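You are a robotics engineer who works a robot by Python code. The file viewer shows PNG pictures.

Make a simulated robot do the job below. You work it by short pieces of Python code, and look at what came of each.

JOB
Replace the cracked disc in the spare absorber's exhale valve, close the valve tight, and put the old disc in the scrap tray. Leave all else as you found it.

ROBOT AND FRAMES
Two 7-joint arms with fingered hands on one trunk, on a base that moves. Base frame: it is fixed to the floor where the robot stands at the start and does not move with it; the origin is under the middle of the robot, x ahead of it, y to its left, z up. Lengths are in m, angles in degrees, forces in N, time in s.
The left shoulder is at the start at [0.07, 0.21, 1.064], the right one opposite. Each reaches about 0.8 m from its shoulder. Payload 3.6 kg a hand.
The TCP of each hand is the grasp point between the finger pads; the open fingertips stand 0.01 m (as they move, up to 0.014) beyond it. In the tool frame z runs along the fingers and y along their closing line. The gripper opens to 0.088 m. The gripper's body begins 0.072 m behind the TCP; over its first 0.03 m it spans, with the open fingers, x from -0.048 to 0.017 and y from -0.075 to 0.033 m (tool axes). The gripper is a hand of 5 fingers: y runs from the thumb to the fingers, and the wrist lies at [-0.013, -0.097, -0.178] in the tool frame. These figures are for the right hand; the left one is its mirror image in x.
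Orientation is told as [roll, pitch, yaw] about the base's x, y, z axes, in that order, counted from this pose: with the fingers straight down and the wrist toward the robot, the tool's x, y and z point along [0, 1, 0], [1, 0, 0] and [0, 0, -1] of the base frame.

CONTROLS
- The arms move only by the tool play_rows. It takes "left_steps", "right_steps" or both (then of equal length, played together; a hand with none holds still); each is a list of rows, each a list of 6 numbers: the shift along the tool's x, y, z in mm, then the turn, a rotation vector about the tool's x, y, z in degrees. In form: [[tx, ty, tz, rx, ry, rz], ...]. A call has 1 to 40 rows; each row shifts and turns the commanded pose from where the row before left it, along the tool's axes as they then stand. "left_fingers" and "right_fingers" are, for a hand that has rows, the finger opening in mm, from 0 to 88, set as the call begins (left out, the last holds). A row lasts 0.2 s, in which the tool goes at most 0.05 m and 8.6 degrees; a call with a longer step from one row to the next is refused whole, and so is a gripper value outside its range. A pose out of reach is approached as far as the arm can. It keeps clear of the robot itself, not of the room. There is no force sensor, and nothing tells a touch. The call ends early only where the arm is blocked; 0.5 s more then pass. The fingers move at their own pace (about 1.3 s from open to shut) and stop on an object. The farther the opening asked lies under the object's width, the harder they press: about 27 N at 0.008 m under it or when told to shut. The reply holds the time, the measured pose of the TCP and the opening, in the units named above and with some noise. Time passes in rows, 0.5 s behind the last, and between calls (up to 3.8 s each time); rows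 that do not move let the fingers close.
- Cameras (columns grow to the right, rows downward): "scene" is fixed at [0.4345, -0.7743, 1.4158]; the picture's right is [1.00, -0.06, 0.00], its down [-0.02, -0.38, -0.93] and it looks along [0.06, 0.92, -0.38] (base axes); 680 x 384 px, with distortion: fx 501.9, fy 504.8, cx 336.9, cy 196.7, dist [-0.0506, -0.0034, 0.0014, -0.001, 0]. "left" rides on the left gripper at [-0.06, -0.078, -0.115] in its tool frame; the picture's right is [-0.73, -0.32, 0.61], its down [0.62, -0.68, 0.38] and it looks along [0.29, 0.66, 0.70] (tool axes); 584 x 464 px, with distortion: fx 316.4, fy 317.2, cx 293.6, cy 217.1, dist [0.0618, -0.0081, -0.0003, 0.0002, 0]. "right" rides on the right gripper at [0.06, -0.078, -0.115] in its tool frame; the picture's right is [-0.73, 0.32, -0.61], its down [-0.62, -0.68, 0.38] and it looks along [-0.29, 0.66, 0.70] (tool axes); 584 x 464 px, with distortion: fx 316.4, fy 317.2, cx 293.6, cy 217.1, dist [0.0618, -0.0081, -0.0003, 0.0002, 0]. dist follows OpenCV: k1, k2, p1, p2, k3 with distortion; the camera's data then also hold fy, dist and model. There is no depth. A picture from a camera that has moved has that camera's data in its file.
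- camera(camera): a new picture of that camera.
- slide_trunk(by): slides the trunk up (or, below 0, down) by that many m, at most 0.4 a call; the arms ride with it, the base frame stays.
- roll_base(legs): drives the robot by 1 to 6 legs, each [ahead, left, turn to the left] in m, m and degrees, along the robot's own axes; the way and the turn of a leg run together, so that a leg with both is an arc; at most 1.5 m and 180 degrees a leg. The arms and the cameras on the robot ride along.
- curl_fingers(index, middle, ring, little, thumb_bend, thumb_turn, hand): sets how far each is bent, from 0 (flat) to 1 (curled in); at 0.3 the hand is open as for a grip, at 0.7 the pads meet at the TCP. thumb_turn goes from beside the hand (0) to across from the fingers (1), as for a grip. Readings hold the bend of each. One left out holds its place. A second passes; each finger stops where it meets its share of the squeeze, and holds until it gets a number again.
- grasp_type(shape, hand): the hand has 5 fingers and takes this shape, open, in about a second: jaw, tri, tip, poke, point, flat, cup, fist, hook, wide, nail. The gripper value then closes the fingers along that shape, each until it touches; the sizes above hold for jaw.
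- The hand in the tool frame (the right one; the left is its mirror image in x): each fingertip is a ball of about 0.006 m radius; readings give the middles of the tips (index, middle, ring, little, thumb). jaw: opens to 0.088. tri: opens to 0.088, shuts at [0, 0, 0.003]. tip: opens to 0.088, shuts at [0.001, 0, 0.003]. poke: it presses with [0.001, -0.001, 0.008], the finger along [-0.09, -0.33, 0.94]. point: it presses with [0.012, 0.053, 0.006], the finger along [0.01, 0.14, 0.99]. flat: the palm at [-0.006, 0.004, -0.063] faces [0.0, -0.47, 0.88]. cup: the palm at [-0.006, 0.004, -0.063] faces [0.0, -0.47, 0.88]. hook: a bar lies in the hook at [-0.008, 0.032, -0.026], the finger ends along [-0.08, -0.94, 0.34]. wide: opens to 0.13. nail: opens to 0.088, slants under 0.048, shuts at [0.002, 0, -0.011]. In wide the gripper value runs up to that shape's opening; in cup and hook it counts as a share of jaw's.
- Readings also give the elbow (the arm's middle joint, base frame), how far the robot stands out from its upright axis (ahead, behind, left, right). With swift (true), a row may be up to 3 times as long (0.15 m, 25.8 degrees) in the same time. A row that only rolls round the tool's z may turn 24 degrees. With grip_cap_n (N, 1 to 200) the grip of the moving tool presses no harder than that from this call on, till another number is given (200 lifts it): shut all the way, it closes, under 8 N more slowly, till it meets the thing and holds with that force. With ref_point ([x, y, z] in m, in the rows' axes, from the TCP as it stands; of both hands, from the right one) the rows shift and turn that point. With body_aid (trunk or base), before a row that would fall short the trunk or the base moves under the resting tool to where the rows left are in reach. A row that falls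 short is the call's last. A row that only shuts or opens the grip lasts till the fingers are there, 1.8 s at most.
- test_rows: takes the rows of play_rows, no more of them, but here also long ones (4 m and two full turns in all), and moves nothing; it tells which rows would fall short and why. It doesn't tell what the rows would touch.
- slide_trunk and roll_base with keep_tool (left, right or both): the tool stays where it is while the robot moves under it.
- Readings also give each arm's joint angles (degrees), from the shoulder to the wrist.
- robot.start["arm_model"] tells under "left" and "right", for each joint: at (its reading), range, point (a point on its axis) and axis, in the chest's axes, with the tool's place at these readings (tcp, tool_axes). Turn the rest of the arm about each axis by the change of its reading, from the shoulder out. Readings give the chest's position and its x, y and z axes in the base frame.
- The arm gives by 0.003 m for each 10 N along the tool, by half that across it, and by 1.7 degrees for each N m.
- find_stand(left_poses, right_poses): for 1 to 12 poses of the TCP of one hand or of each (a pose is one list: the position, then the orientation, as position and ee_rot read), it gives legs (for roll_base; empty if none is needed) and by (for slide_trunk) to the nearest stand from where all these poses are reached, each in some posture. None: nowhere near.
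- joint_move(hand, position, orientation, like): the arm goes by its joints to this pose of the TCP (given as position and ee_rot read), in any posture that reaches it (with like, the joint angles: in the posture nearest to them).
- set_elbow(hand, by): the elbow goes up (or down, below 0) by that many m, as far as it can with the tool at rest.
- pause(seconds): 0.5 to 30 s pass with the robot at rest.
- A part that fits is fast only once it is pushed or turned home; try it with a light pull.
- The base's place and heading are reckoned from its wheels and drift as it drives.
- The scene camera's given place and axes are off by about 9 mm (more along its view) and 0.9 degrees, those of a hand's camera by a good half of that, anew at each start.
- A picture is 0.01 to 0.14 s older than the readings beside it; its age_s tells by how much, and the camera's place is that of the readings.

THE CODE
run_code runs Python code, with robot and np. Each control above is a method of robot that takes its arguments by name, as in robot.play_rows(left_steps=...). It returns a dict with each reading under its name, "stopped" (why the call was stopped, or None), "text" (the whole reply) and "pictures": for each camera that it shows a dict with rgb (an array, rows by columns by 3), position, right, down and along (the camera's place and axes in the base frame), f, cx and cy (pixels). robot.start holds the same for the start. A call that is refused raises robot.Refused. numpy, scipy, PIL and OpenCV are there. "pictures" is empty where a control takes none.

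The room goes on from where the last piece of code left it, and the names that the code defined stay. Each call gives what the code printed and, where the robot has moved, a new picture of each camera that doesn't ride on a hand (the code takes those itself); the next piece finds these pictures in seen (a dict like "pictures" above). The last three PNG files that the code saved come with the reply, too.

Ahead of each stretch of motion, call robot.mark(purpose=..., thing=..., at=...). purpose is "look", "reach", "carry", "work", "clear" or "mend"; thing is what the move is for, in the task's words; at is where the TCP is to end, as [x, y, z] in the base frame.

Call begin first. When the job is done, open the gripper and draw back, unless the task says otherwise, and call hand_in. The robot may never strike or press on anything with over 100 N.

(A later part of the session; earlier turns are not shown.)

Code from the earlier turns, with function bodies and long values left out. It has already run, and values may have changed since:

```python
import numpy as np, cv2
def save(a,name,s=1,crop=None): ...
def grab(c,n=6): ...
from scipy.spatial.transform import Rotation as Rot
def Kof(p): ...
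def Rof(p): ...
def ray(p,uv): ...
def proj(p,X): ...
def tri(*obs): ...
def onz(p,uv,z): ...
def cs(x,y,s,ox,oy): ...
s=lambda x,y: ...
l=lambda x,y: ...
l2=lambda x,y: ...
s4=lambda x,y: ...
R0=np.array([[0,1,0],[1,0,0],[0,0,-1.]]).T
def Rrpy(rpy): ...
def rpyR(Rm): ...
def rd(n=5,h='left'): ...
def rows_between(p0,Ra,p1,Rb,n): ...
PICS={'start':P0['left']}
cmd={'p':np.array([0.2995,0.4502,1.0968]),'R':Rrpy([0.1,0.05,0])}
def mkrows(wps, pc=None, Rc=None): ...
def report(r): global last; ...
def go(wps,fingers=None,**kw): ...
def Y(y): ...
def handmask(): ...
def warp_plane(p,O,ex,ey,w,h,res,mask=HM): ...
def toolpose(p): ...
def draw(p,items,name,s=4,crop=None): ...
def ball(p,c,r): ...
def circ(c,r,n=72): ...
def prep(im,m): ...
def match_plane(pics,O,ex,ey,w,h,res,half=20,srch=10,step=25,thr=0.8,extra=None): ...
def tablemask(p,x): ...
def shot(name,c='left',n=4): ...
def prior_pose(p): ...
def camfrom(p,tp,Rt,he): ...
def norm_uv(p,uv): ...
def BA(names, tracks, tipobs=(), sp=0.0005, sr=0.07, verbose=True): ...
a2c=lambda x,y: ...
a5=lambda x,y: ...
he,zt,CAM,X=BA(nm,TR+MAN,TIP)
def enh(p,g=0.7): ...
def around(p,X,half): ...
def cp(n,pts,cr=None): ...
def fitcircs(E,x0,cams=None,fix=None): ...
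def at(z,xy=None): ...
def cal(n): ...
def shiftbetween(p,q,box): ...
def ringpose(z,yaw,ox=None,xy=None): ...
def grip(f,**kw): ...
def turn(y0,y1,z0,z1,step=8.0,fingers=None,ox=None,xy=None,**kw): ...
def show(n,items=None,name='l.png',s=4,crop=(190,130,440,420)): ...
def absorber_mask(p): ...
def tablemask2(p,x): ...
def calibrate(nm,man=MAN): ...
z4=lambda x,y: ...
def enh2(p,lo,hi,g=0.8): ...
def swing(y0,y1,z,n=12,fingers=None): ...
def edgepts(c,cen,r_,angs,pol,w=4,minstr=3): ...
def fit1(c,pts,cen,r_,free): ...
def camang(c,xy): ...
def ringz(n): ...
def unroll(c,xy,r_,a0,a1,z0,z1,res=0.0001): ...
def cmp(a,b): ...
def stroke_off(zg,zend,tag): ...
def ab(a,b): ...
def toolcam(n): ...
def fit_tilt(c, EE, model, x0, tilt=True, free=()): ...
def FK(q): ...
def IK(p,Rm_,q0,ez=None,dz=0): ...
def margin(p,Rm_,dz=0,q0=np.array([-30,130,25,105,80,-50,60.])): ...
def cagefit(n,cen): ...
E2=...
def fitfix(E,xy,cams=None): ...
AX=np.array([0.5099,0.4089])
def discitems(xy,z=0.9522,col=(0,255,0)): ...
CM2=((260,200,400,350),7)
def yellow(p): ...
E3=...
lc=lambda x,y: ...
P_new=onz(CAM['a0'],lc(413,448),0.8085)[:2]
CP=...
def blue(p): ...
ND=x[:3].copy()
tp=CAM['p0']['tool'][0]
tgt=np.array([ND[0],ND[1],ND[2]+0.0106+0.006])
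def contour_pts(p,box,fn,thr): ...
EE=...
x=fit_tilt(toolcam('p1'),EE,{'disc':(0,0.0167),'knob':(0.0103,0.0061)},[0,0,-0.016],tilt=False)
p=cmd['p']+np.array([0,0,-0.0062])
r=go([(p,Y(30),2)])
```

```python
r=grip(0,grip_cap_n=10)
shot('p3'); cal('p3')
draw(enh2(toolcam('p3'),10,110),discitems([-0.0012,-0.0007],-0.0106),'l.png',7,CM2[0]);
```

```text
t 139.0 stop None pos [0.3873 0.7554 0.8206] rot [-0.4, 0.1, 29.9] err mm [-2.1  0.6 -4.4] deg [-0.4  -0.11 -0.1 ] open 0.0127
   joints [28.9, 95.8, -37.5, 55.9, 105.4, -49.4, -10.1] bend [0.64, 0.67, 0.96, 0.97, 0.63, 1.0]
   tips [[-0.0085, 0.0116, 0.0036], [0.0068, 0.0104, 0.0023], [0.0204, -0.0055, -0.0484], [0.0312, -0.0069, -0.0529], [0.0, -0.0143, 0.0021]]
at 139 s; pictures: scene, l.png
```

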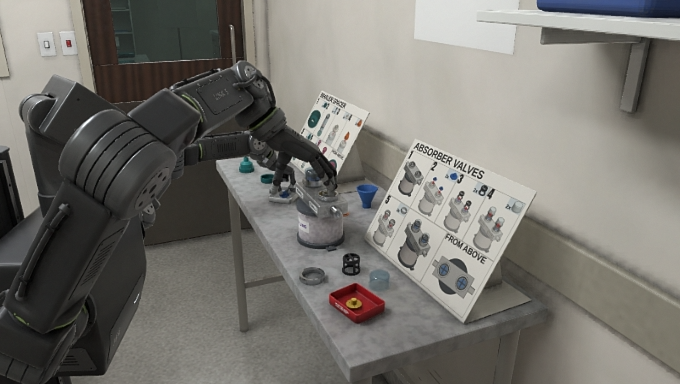

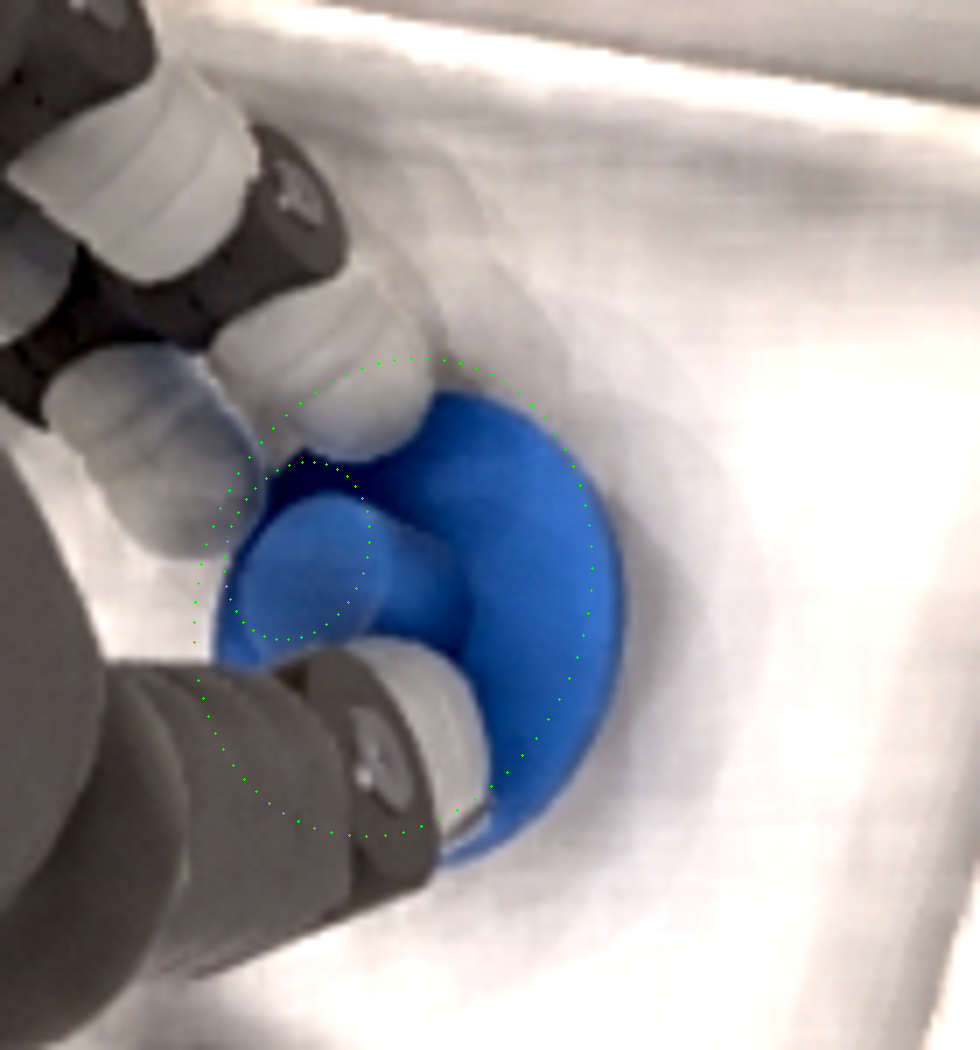

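```python
robot.mark(purpose='carry',thing='new disc',at=at(0.964).tolist())
p=cmd['p']+np.array([0,0,0.008])
r=go([(p,Y(30),3)]); print(r['left_fingertips'])
shot('p4'); cal('p4'); print(CAM['p4']['tool'][0])
draw(enh2(toolcam('p4'),10,110),discitems([-0.0012,-0.0007],-0.0106),'l.png',7,CM2[0]);
save(enh2(grab('scene',12),10,220)['rgb'],'s.png',20,(262,172,312,212))
```

```text
t 140.0 stop None pos [0.3897 0.7569 0.829 ] rot [-0.4, 0.1, 29.9] err mm [ 0.3  2.1 -4. ] deg [-0.4  -0.11 -0.1 ] open 0.0064
   joints [29.3, 95.6, -35.7, 55.5, 103.8, -51.1, -9.9] bend [0.66, 0.72, 1.0, 1.0, 0.66, 1.0]
[[-0.0075, 0.0092, 0.0038], [0.0077, 0.0042, 0.0013], [0.0213, -0.0045, -0.0543], [0.0303, -0.0045, -0.0594], [0.0019, -0.0088, 0.0007]]
[0.38928549 0.75655414 0.82869799]
at 140 s; pictures: scene, l.png, s.png
```

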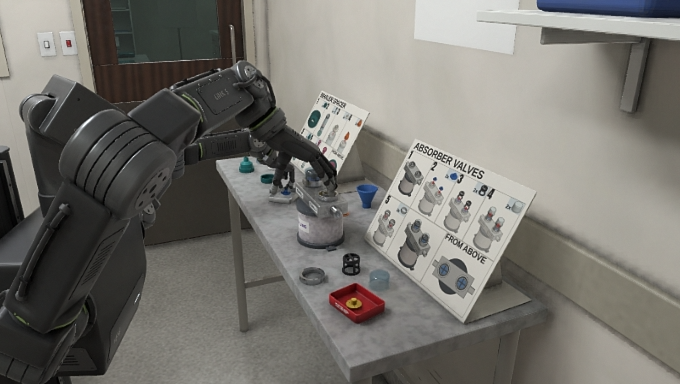

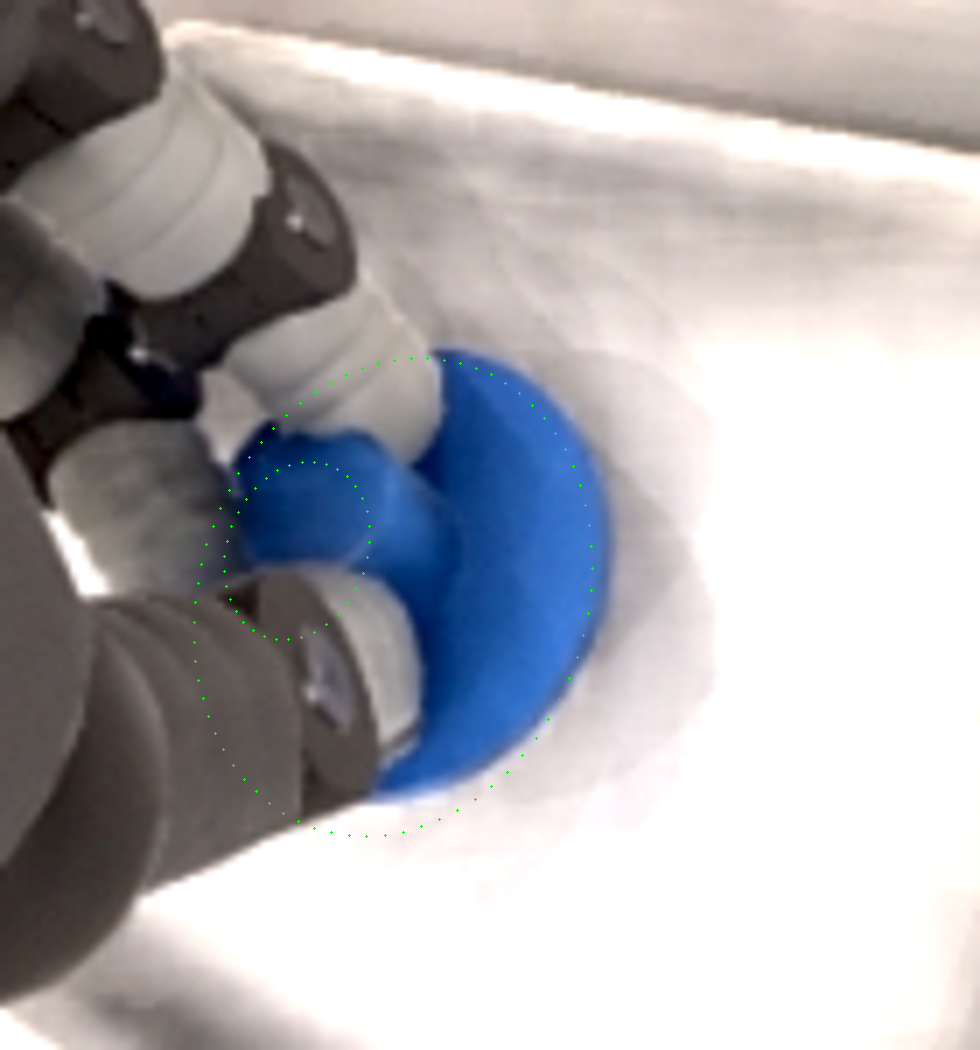

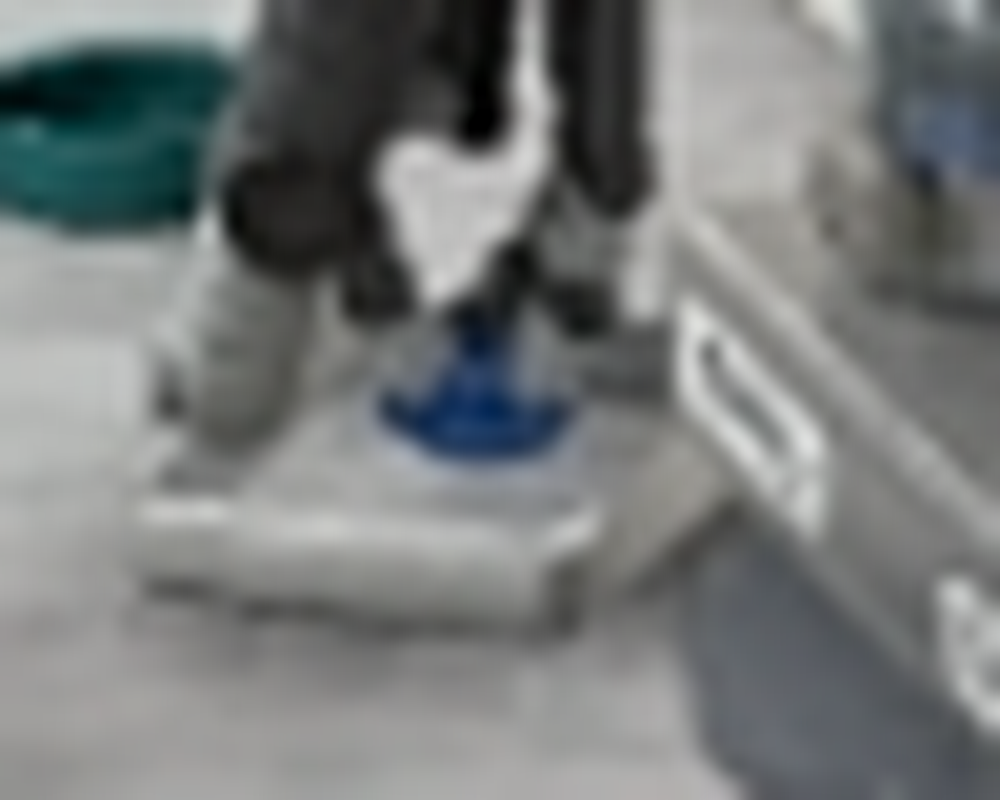

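```python
w=[(cmd['p']+[0,0,0.04],Y(29),2),([0.40,0.71,0.94],Y(25),3),([0.43,0.60,1.015],Y(17),3),([0.485,0.46,1.02],Y(6),4),(at(1.0),Y(0),3)]
rows,_,_=mkrows(w); print(np.abs(rows).max(0)); t=robot.test_rows(left_steps=rows)['text']; print(t)
r=go(w); print(r['left_fingertips'])
shot('q0',n=8); cal('q0'); print(CAM['q0']['tool'][0])
CQ=((270,225,410,365),7)
draw(enh2(CAM['q0'],5,150),[(circ([*AX,0.9495],0.0142),(0,255,0))],'l.png',7,CQ[0]);
save(enh2(grab('scene',12),10,220)['rgb'],'s.png',20,(303,158,353,208))
```

```text
[37.89324641  8.26565225 25.          0.          0.          2.75      ]
every row is in reach
left fingertips at the last pose, as now bent (base frame): [[0.518, 0.403, 0.994], [0.512, 0.419, 0.997], [0.504, 0.432, 1.052], [0.504, 0.442, 1.057], [0.501, 0.413, 0.997]]
t 143.7 stop None pos [0.5071 0.4136 0.9978] rot [-0.1, 0.2, -0.2] err mm [-2.8  4.7 -2.2] deg [-0.1  0.2 -0.2] open 0.0045
   joints [-8.3, 120.7, 16.3, 96.6, 111.0, -56.6, 16.6] bend [0.65, 0.72, 1.0, 1.0, 0.67, 1.0]
[[-0.0073, 0.0093, 0.0035], [0.0085, 0.0019, -0.0004], [0.0204, -0.0043, -0.0544], [0.0303, -0.0045, -0.0594], [-0.0008, -0.0092, 0.0019]]
[0.50735969 0.41349961 0.99838699]
at 144 s; pictures: scene, l.png, s.png
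```

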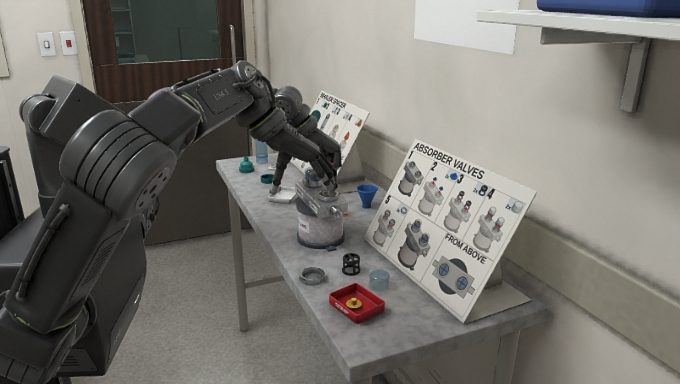

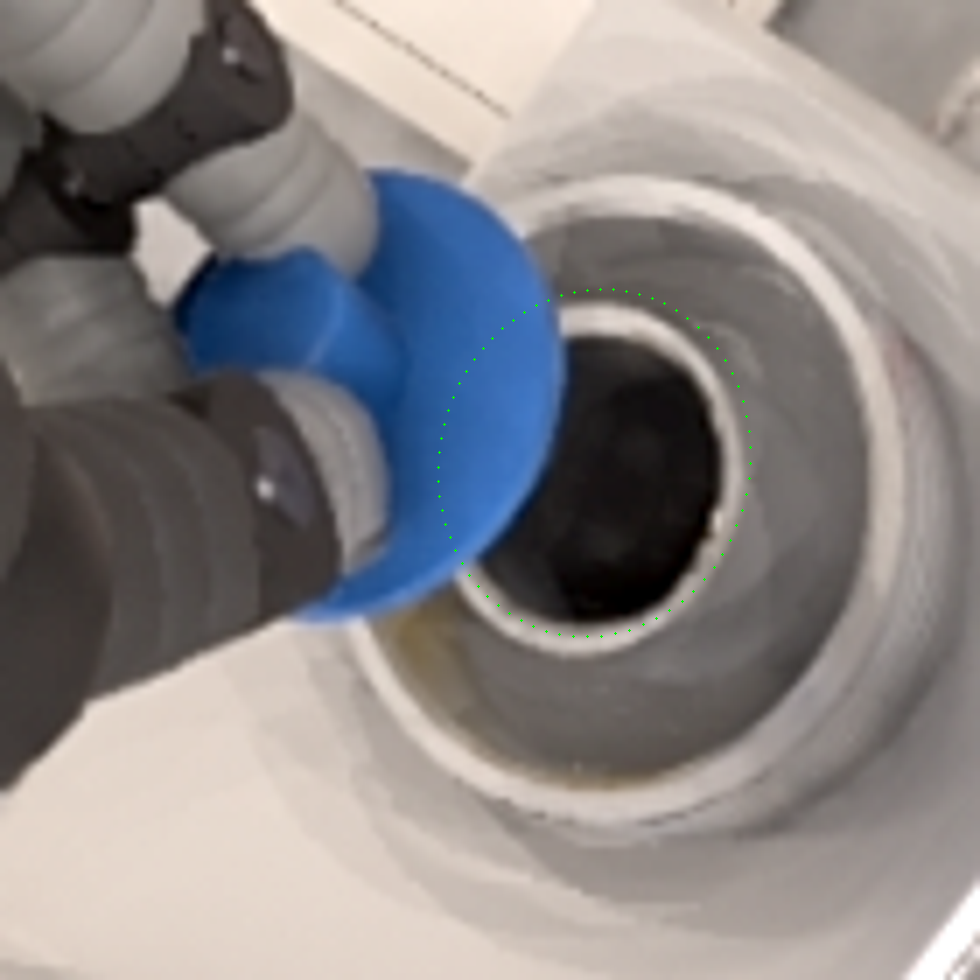

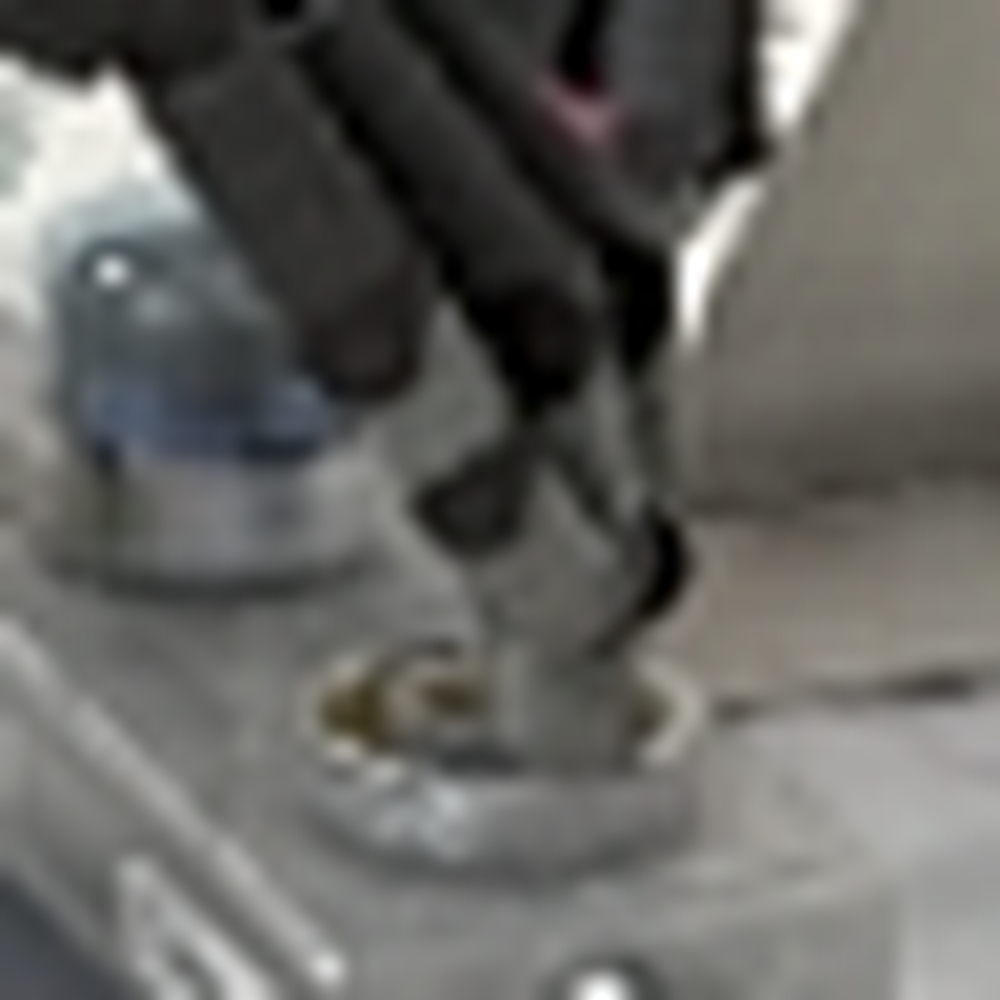

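```python
CZ=((285,240,365,325),13)
draw(enh2(CAM['q0'],5,130),[],'l.png',CZ[1],CZ[0]);
draw(enh2(CAM['p4'],5,110),[],'l2.png',CZ[1],CZ[0]);
```

```text
at 144 s; pictures: l.png, l2.png
```

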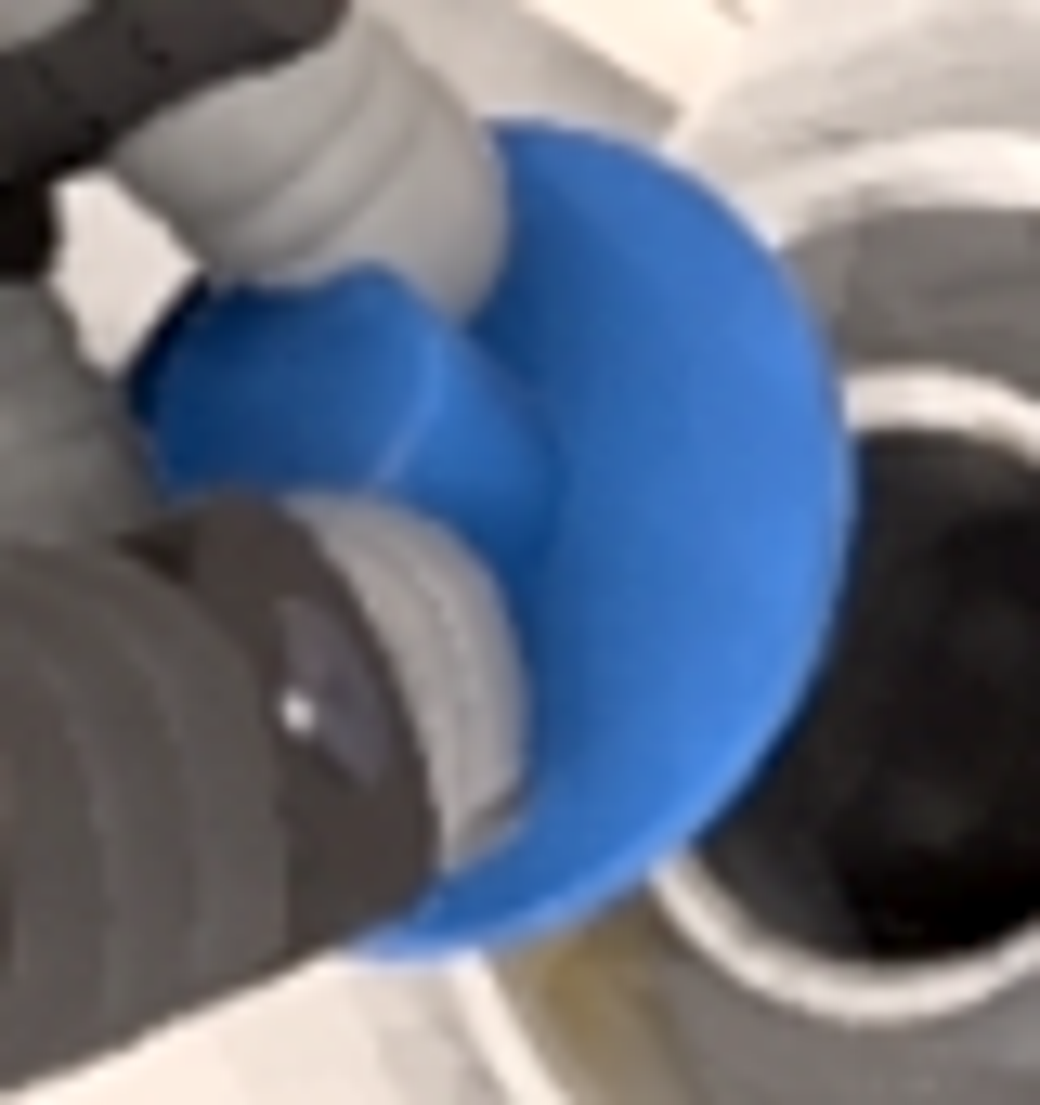

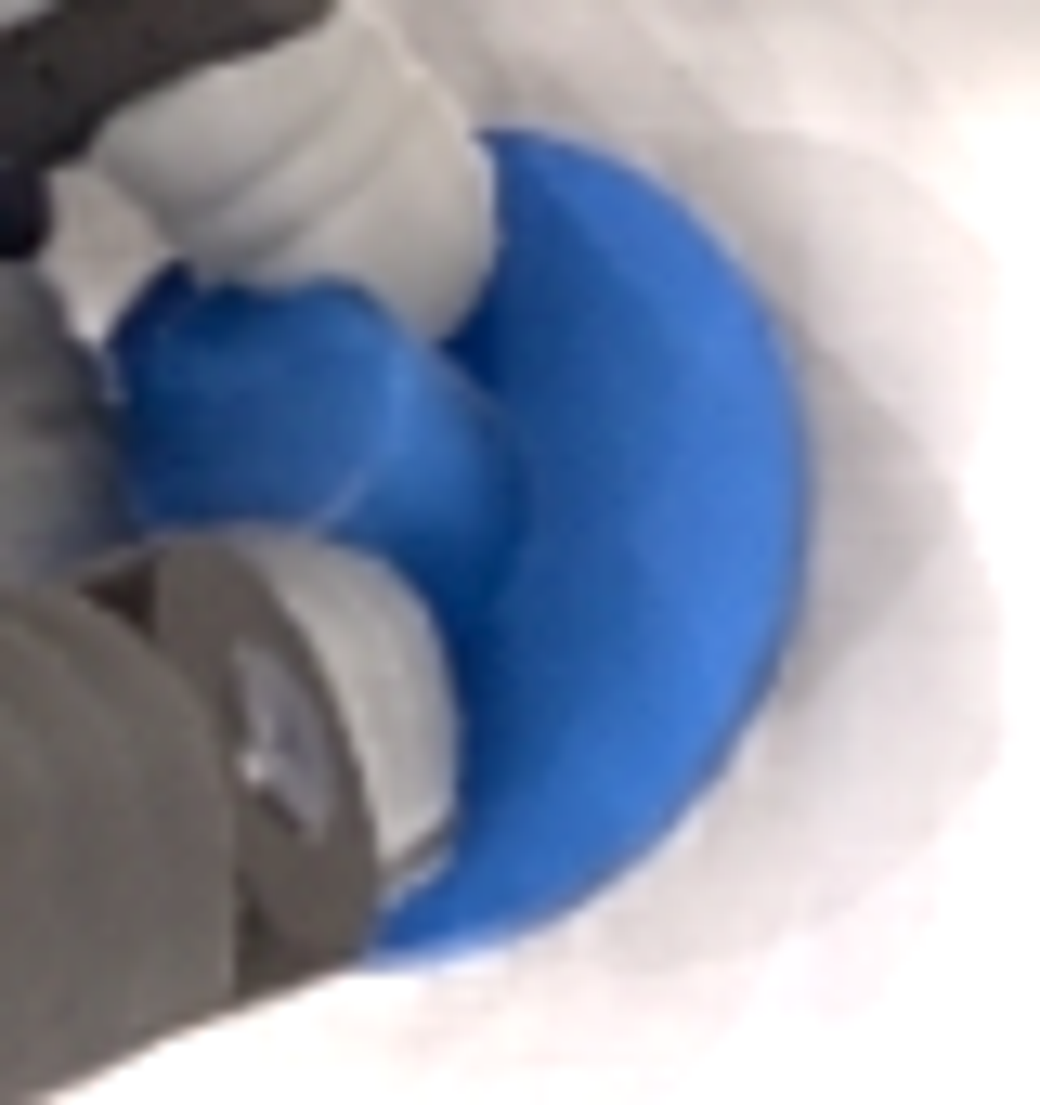

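```python
EE={'disc':cp('q0',[(520,118),(610,132),(700,178),(775,258),(128,385),(190,285)],CZ),
    'dbot':cp('q0',[(857,490),(835,620),(770,760),(690,845),(590,912),(480,952),(390,963)],CZ),
    'knob':cp('q0',[(385,268),(428,330),(432,390),(385,475),(160,470),(165,365),(225,295)],CZ),
    'kb':cp('q0',[(562,470),(548,540),(530,405)],CZ)}
MD={'disc':(0,0.0167),'dbot':(-0.0017,0.0167),'knob':(0.0103,0.0061),'kb':(0,0.0061)}
xd=fit_tilt(toolcam('q0'),EE,MD,[0,0,-0.011])
Rm_=Rot.from_rotvec([xd[3],xd[4],0]).as_matrix(); print('knob axis at tips',xd[:3]+Rm_@[0,0,0.008])
its=[((circ([0,0,dz],r_,48)@Rm_.T)+xd[:3],(0,255,0)) for dz,r_ in MD.values()]
draw(enh2(toolcam('q0'),5,130),its,'l.png',CZ[1],CZ[0]);
E4={'seat_in':cp('q0',[(580,333),(640,340),(695,382),(722,450),(715,520),(680,580),(620,620),(560,622),(510,600),(480,565)],CQ),
    'seat_out':cp('q0',[(575,302),(640,305),(705,345),(742,430),(740,520),(700,595),(630,648),(560,655),(500,632),(458,580)],CQ)}
c=CAM['q0']
for k,(z,r_) in {'seat_in':(0.9491,0.0119),'seat_out':(0.9495,0.0143)}.items(): print(k,fit1(c,[u for _,u in E4[k]],[*AX,z],r_,'xy'),fit1(c,[u for _,u in E4[k]],[*AX,z],r_,'xyz'))
print(c['tool'][0],cmd['p'])
```

```text
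centre [ 0.0005 -0.0026 -0.012 ] tilt [7.  5.3] free [] rms 0.27
knob axis at tips [ 0.00120017 -0.00358167 -0.00413063]
seat_in (array([0.5089, 0.4098, 0.9491, 0.0119]), 0.07, 10) (array([0.5084, 0.4095, 0.9503, 0.0119]), 0.04, 10)
seat_out (array([0.5091, 0.4099, 0.9495, 0.0143]), 0.19, 10) (array([0.5082, 0.4092, 0.9517, 0.0143]), 0.12, 10)
[0.50735969 0.41349961 0.99838699] [0.5099 0.4089 1.    ]
at 144 s; pictures: l.png
```

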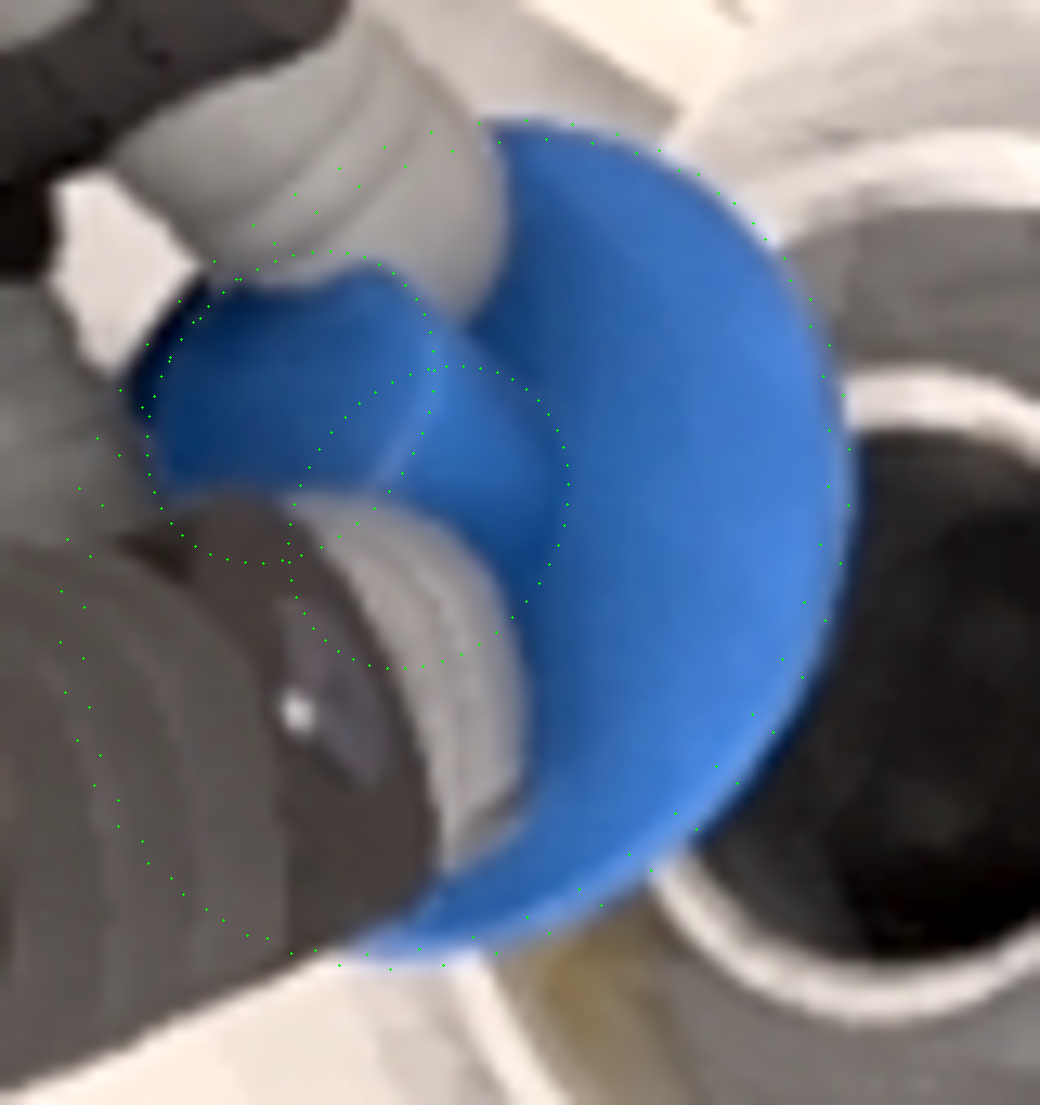

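```python
Rd=Rot.from_rotvec([xd[3],xd[4],0]).as_matrix()
RH=Rd.T@Y(0); offw=Rd.T@xd[:3]
seat=np.array([0.5090,0.4098])
err=CAM['q0']['tool'][0]-cmd['p']
p=np.array([*seat,0.9635])-offw-err
print(p,rpyR(RH))
r=go([((p+cmd['p'])/2,Rot.from_matrix(np.array([RH,Y(0)])).mean().as_matrix(),2),(p,RH,3)]); print(r['left_fingertips'])
shot('q1',n=8); cal('q1'); print(CAM['q1']['tool'][0],rpyR(CAM['q1']['tool'][1]))
CQ=((275,225,405,355),8)
draw(enh2(CAM['q1'],5,150),[(circ([*seat,0.9495],0.0142),(0,255,0)),(circ([*seat,0.948],0.0236),(0,255,0)),(circ([*seat,0.9635],0.0167),(255,0,0))],'l.png',CQ[1],CQ[0]);
```

```text
[0.50998263 0.40924816 0.97665138] [-6.97089873 -5.31849361  0.32416924]
t 145.1 stop None pos [0.5086 0.4119 0.9742] rot [-7.0, -5.5, 0.2] err mm [-1.4  2.7 -2.5] deg [-0.03 -0.18 -0.13] open 0.0043
   joints [-3.7, 111.8, 12.5, 101.1, 106.9, -50.9, 19.1] bend [0.65, 0.72, 1.0, 1.0, 0.67, 1.0]
[[-0.0073, 0.0093, 0.0035], [0.0085, 0.0019, -0.0004], [0.0204, -0.0043, -0.0544], [0.0303, -0.0045, -0.0594], [-0.0008, -0.0092, 0.0019]]
[0.50907864 0.41168237 0.97407846] [-6.99355052 -5.45714443  0.19640072]
at 145 s; pictures: scene, l.png
```

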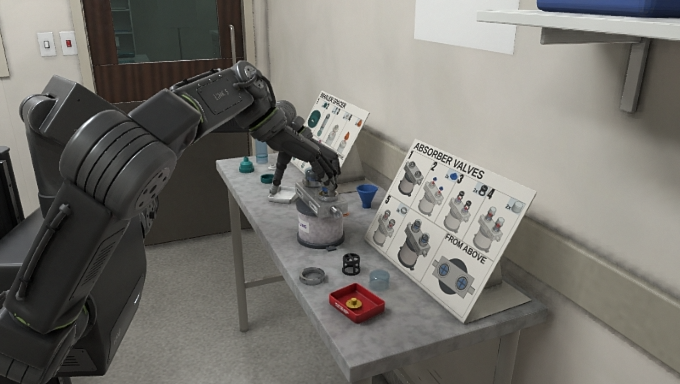

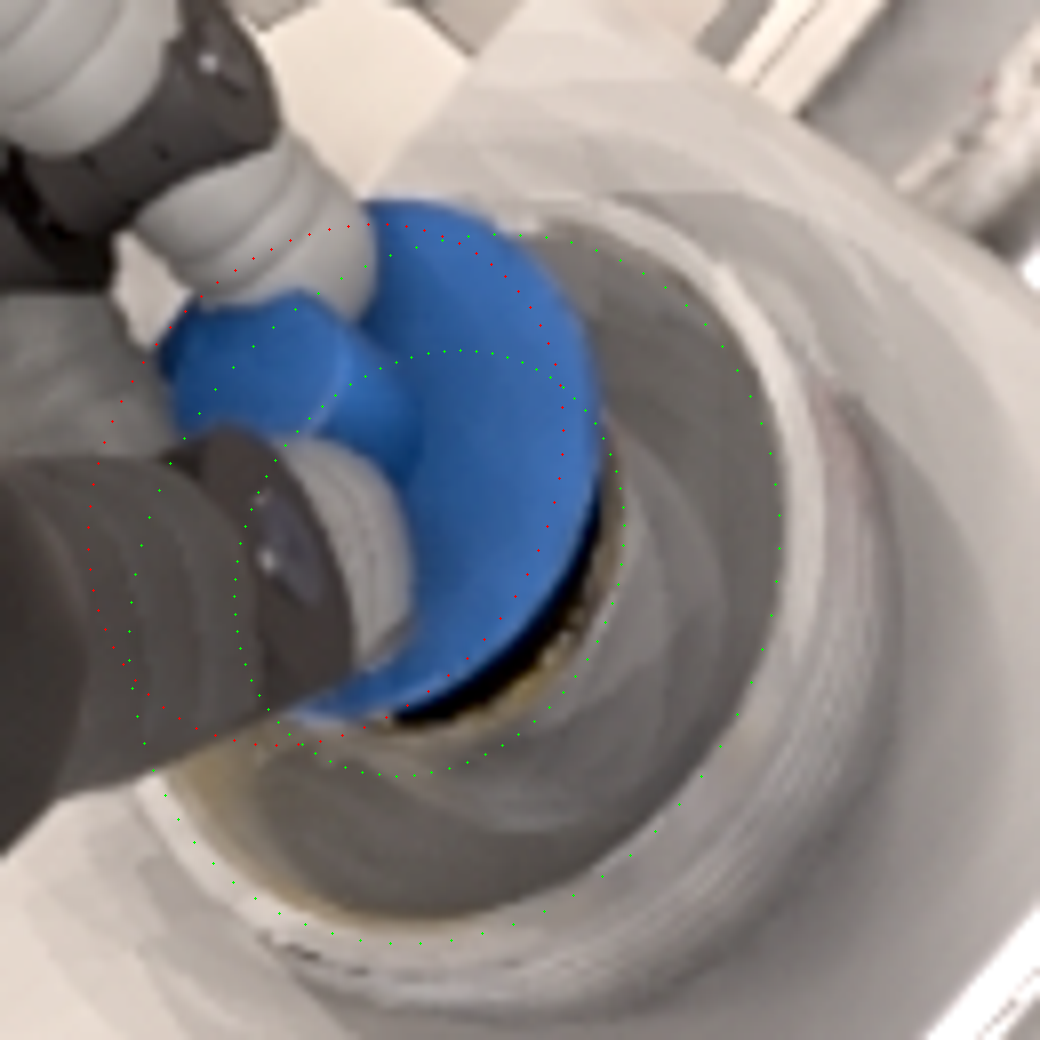

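```python
def inhand(c,x):  # toolcam-frame point -> world
    tp,Rt=c['tool']; return tp+Rt@R0.T@np.array(x[:3])
def rimfit(n,pts,cr,z=0.948,r_=0.0236):
    return fit1(CAM[n],[u for _,u in cp(n,pts,cr)],[*AX,z],r_,'xy')
print('m0',fit1(CAM['m0'],[u for _,u in E2['rim_in']],[*AX,0.948],0.0236,'xy'),'m7',fit1(CAM['m7'],[u for _,u in E3['rim_in']],[*AX,0.948],0.0236,'xy'))
rim=[(560,220),(640,245),(715,305),(765,400),(783,510),(770,620),(730,720),(660,810),(560,885),(450,918),(340,908),(250,860),(190,790)]
f=rimfit('q1',rim,CQ); print(f)
f2=fit1(CAM['q1'],[u for _,u in cp('q1',[(605,470),(597,560),(560,635),(500,695),(440,725),(400,728)],CQ)],[*AX,0.9491],0.0119,'xy'); print('seat_in',f2)
D=inhand(CAM['q1'],xd); print('disc',D, shiftbetween(blue(PICS['q0']),blue(PICS['q1']),(320,245,355,315)))
def rimauto(n,xy,angs=(-35,120),z=0.948,r_=0.0236):
    c=CAM[n]; a0=camang(c,xy); pts=edgepts(c,[*xy,z],r_,a0+np.arange(*angs,4),1,w=4,minstr=3); return fit1(c,pts,[*xy,z],r_,'xy')
print(rimauto('q1',f[0][:2]),rimauto('m0',AX),rimauto('m1',AX),rimauto('m7',AX),rimauto('q0',seat))
```

```text
m0 (array([0.51  , 0.4091, 0.948 , 0.0236]), 0.25, 13) m7 (array([0.509 , 0.4093, 0.948 , 0.0236]), 0.39, 12)
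(array([0.5101, 0.4087, 0.948 , 0.0236]), 0.11, 13)
seat_in (array([0.5096, 0.4089, 0.9491, 0.0119]), 0.21, 6)
disc [0.51065507 0.40762664 0.96254543] (array([0.02, 0.75], dtype=float32), 0.969)
(array([0.5099, 0.4086, 0.948 , 0.0236]), 0.06, 39) (array([0.5104, 0.409 , 0.948 , 0.0236]), 0.07, 39) (array([0.5097, 0.4089, 0.948 , 0.0236]), 0.05, 39) (array([0.5095, 0.4091, 0.948 , 0.0236]), 0.11, 39) (array([0.509 , 0.4097, 0.948 , 0.0236]), 0.14, 39)
at 145 s; pictures: none, as the robot has not moved
```

```python
robot.mark(purpose='carry',thing='new disc',at=(np.array([*AX,0.9522])-offw).tolist())
p=cmd['p']+np.array([-0.0003,0.0014,-0.0065])
r=go([(cmd['p']+[-0.0003,0.0014,-0.002],RH,1),(p,RH,2)]); print(r['left_fingertips'])
shot('q2',n=8); c=cal('q2'); f=rimauto('q2',AX); D=inhand(c,xd); print(f,D,shiftbetween(blue(PICS['q1']),blue(PICS['q2']),(320,245,355,315)))
draw(enh2(c,5,150),[(circ([*f[0][:2],0.948],0.0236),(0,255,0)),(circ([*f[0][:2],D[2]],0.0167),(255,0,0))],'l.png',CQ[1],CQ[0]);
```

```text
t 146.1 stop None pos [0.5084 0.4128 0.9676] rot [-7.1, -5.5, 0.1] err mm [-1.3  2.2 -2.6] deg [-0.13 -0.18 -0.24] open 0.0039
   joints [-3.9, 111.1, 11.9, 101.4, 106.1, -50.2, 19.2] bend [0.66, 0.72, 1.0, 1.0, 0.67, 1.0]
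[[-0.0084, 0.0089, 0.0041], [0.0085, 0.0019, -0.0004], [0.0204, -0.0043, -0.0544], [0.0303, -0.0045, -0.0594], [0.0015, -0.0094, 0.0024]]
(array([0.5095, 0.4086, 0.948 , 0.0236]), 0.04, 39) [0.51053569 0.40881966 0.95608133] (array([-1.64, -0.43], dtype=float32), 0.976)
at 146 s; pictures: scene, l.png
```

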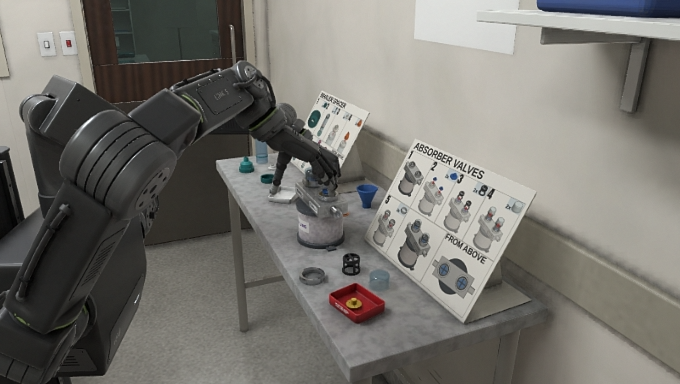

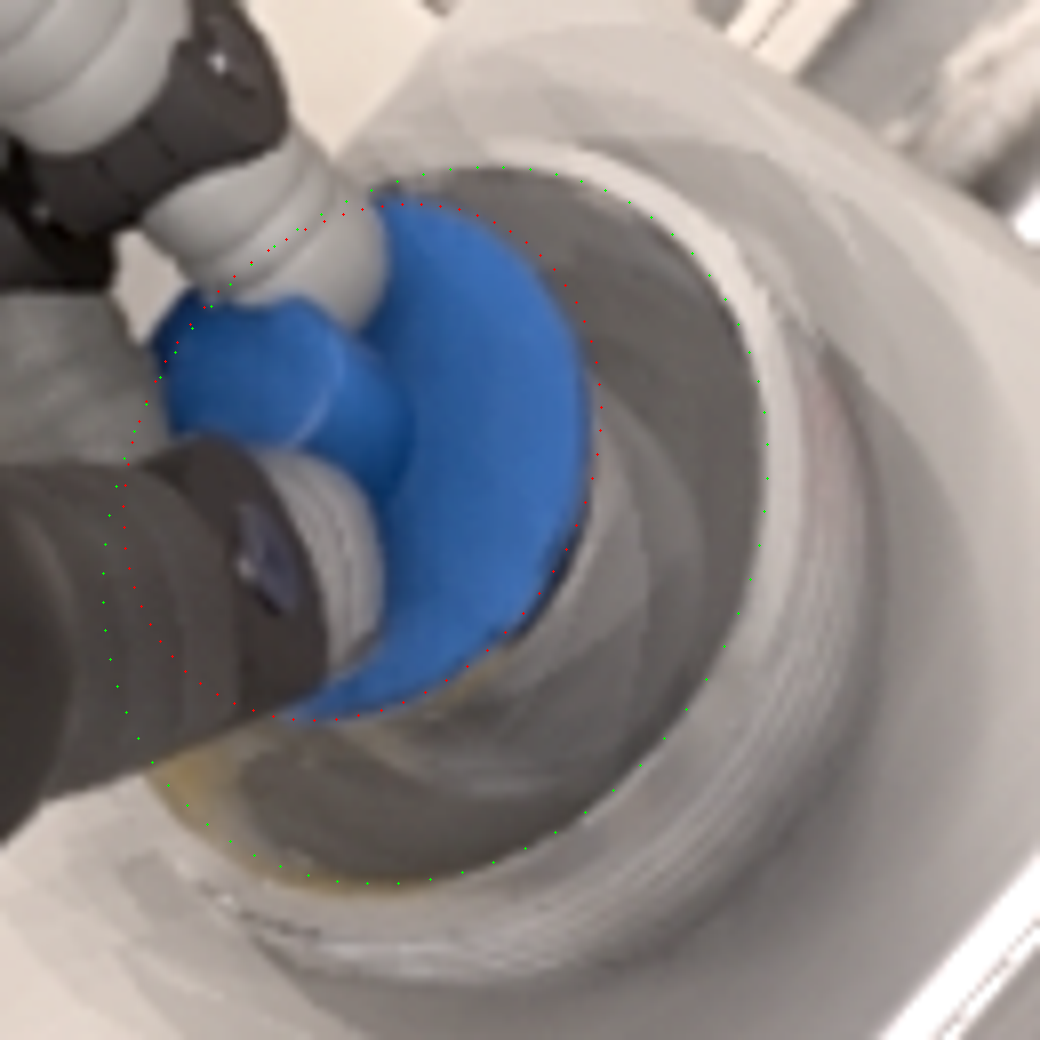

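```python
sc=grab('scene',12); save(enh2(sc,10,200)['rgb'],'s.png',24,(308,172,348,208))
draw(enh2(CAM['q2'],5,130),[],'l.png',CZ[1],CZ[0]);
print(last['text'])
```

```text
clock: 146.1
left_position: [0.5084, 0.4128, 0.9676]
left_ee_rot: [-7.1, -5.5, 0.1]
left_opening: 0.0039
left_shape: tri
left_bend: [0.66, 0.72, 1.0, 1.0, 0.67, 1.0]
left_fingertips: [[-0.0084, 0.0089, 0.0041], [0.0085, 0.0019, -0.0004], [0.0204, -0.0043, -0.0544], [0.0303, -0.0045, -0.0594], [0.0015, -0.0094, 0.0024]]
left_joint angles: [-3.9, 111.1, 11.9, 101.4, 106.1, -50.2, 19.2]
left_elbow: [0.1042, 0.4935, 1.1071]
right_position: [0.4458, 0.0473, 1.1027]
right_ee_rot: [-0.1, 0.2, -0.2]
right_opening: 0.0873
right_shape: jaw
right_bend: [0.3, 0.3, 0.3, 0.3, 0.3, 0.97]
right_fingertips: [[0.0044, 0.0488, 0.0019], [-0.0091, 0.0501, 0.0023], [-0.0231, 0.0505, 0.0005], [-0.0355, 0.0481, -0.0158], [0.0001, -0.0506, 0.001]]
right_joint angles: [147.2, 10.5, -103.6, 89.2, 110.1, -81.0, 74.8]
right_elbow: [0.2436, -0.2414, 1.2492]
left joints allow a turn about the tool's z of: [70.0, -90.0]
trunk travel left (down, up): [-0.53, 0.41]
robot x, y, heading: [-0.0014, 0.0035, -0.2]
stands out: [0.547, 0.267, 0.565, 0.3]
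chest position: [0.0028, 0.0015, 0.9934]
chest axes: [[1.0, 0.0, -0.0021], [0.0, 1.0, -0.0017], [0.0021, 0.0017, 1.0]]
at 146 s; pictures: s.png, l.png
```

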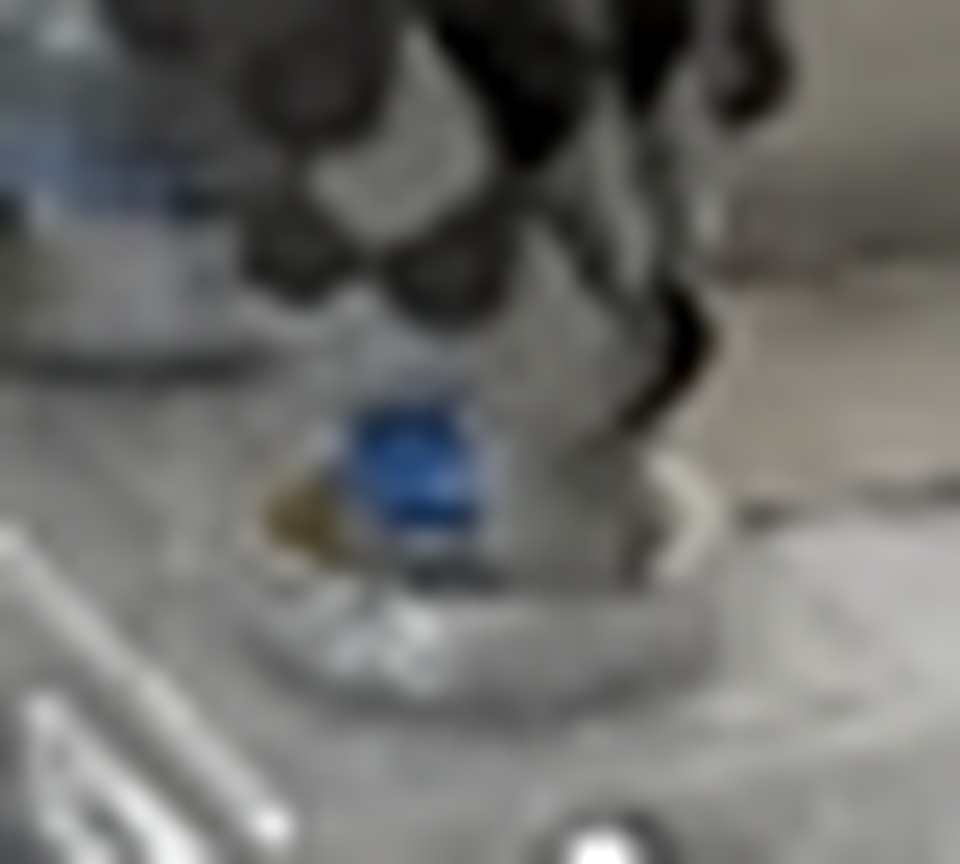

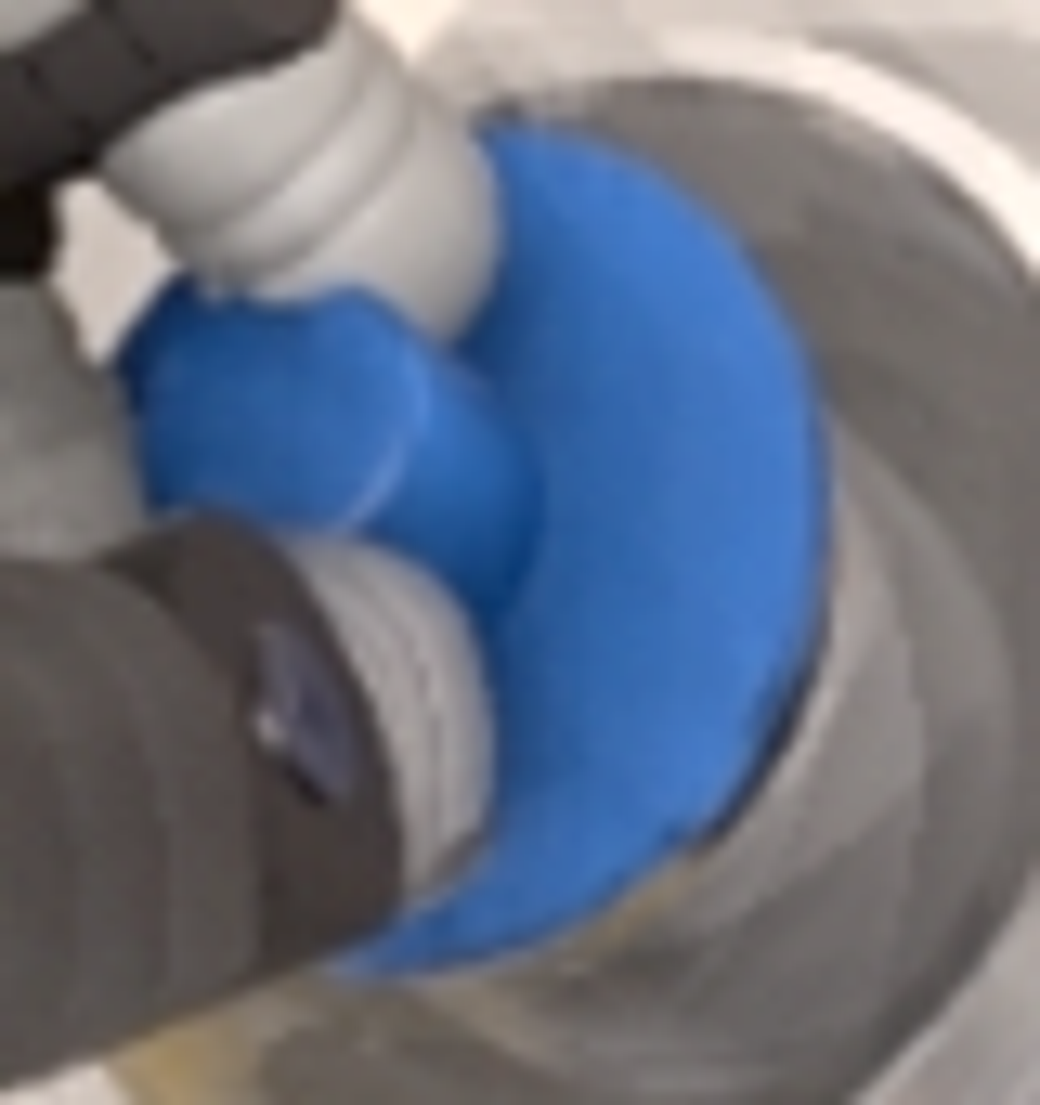

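```python
EE={'disc':cp('q2',[(520,125),(610,145),(690,197),(760,285),(115,365),(175,285)],CZ),
    'dbot':cp('q2',[(833,490),(818,620),(760,760),(680,850),(580,925),(470,968),(380,978)],CZ),
    'knob':cp('q2',[(360,292),(405,340),(418,410),(390,480),(345,525),(145,490),(140,385),(200,310)],CZ),
    'kb':cp('q2',[(545,490),(530,565),(515,420),(495,610)],CZ)}
x2=fit_tilt(CAM['q2'],EE,MD,[*AX,0.956])
x3=fit_tilt(toolcam('q2'),EE,MD,[0,0,-0.011])
print(rimauto('q2',AX))
```

```text
centre [0.5104 0.4097 0.9564] tilt [-0.1 -1.7] free [] rms 0.25
centre [ 0.0004 -0.0018 -0.0116] tilt [6.9 3.8] free [] rms 0.25
(array([0.5095, 0.4086, 0.948 , 0.0236]), 0.04, 39)
at 146 s; pictures: none, as the robot has not moved
```

```python
p=cmd['p']+np.array([-0.0007,-0.0007,-0.003])
r=go([(p,RH,2)]); print(r['left_fingertips'])
shot('q3',n=8); c=cal('q3'); f=rimauto('q3',AX); D=inhand(c,x3); print(f,D,shiftbetween(blue(PICS['q2']),blue(PICS['q3']),(320,245,355,315)))
draw(enh2(c,5,150),[(circ([*f[0][:2],0.948],0.0236),(0,255,0)),(circ([*f[0][:2],0.9522],0.0167),(255,0,0))],'l.png',CQ[1],CQ[0]);
sc=grab('scene',12); save(enh2(sc,10,200)['rgb'],'s.png',24,(308,172,348,208))
```

```text
t 146.8 stop None pos [0.5098 0.4123 0.9647] rot [-7.1, -5.5, 0.1] err mm [ 0.8  2.4 -2.5] deg [-0.13 -0.18 -0.24] open 0.0039
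   joints [-3.5, 110.8, 11.5, 101.9, 105.6, -50.2, 19.6] bend [0.66, 0.72, 1.0, 1.0, 0.67, 1.0]
[[-0.0073, 0.0074, 0.0046], [0.0085, 0.0019, -0.0004], [0.0204, -0.0043, -0.0544], [0.0303, -0.0045, -0.0594], [0.0015, -0.0094, 0.0024]]
(array([0.5105, 0.4089, 0.948 , 0.0236]), 0.05, 39) [0.51074327 0.409232   0.95361553] (array([-0.16, -0.03], dtype=float32), 0.996)
at 147 s; pictures: scene, l.png, s.png
```

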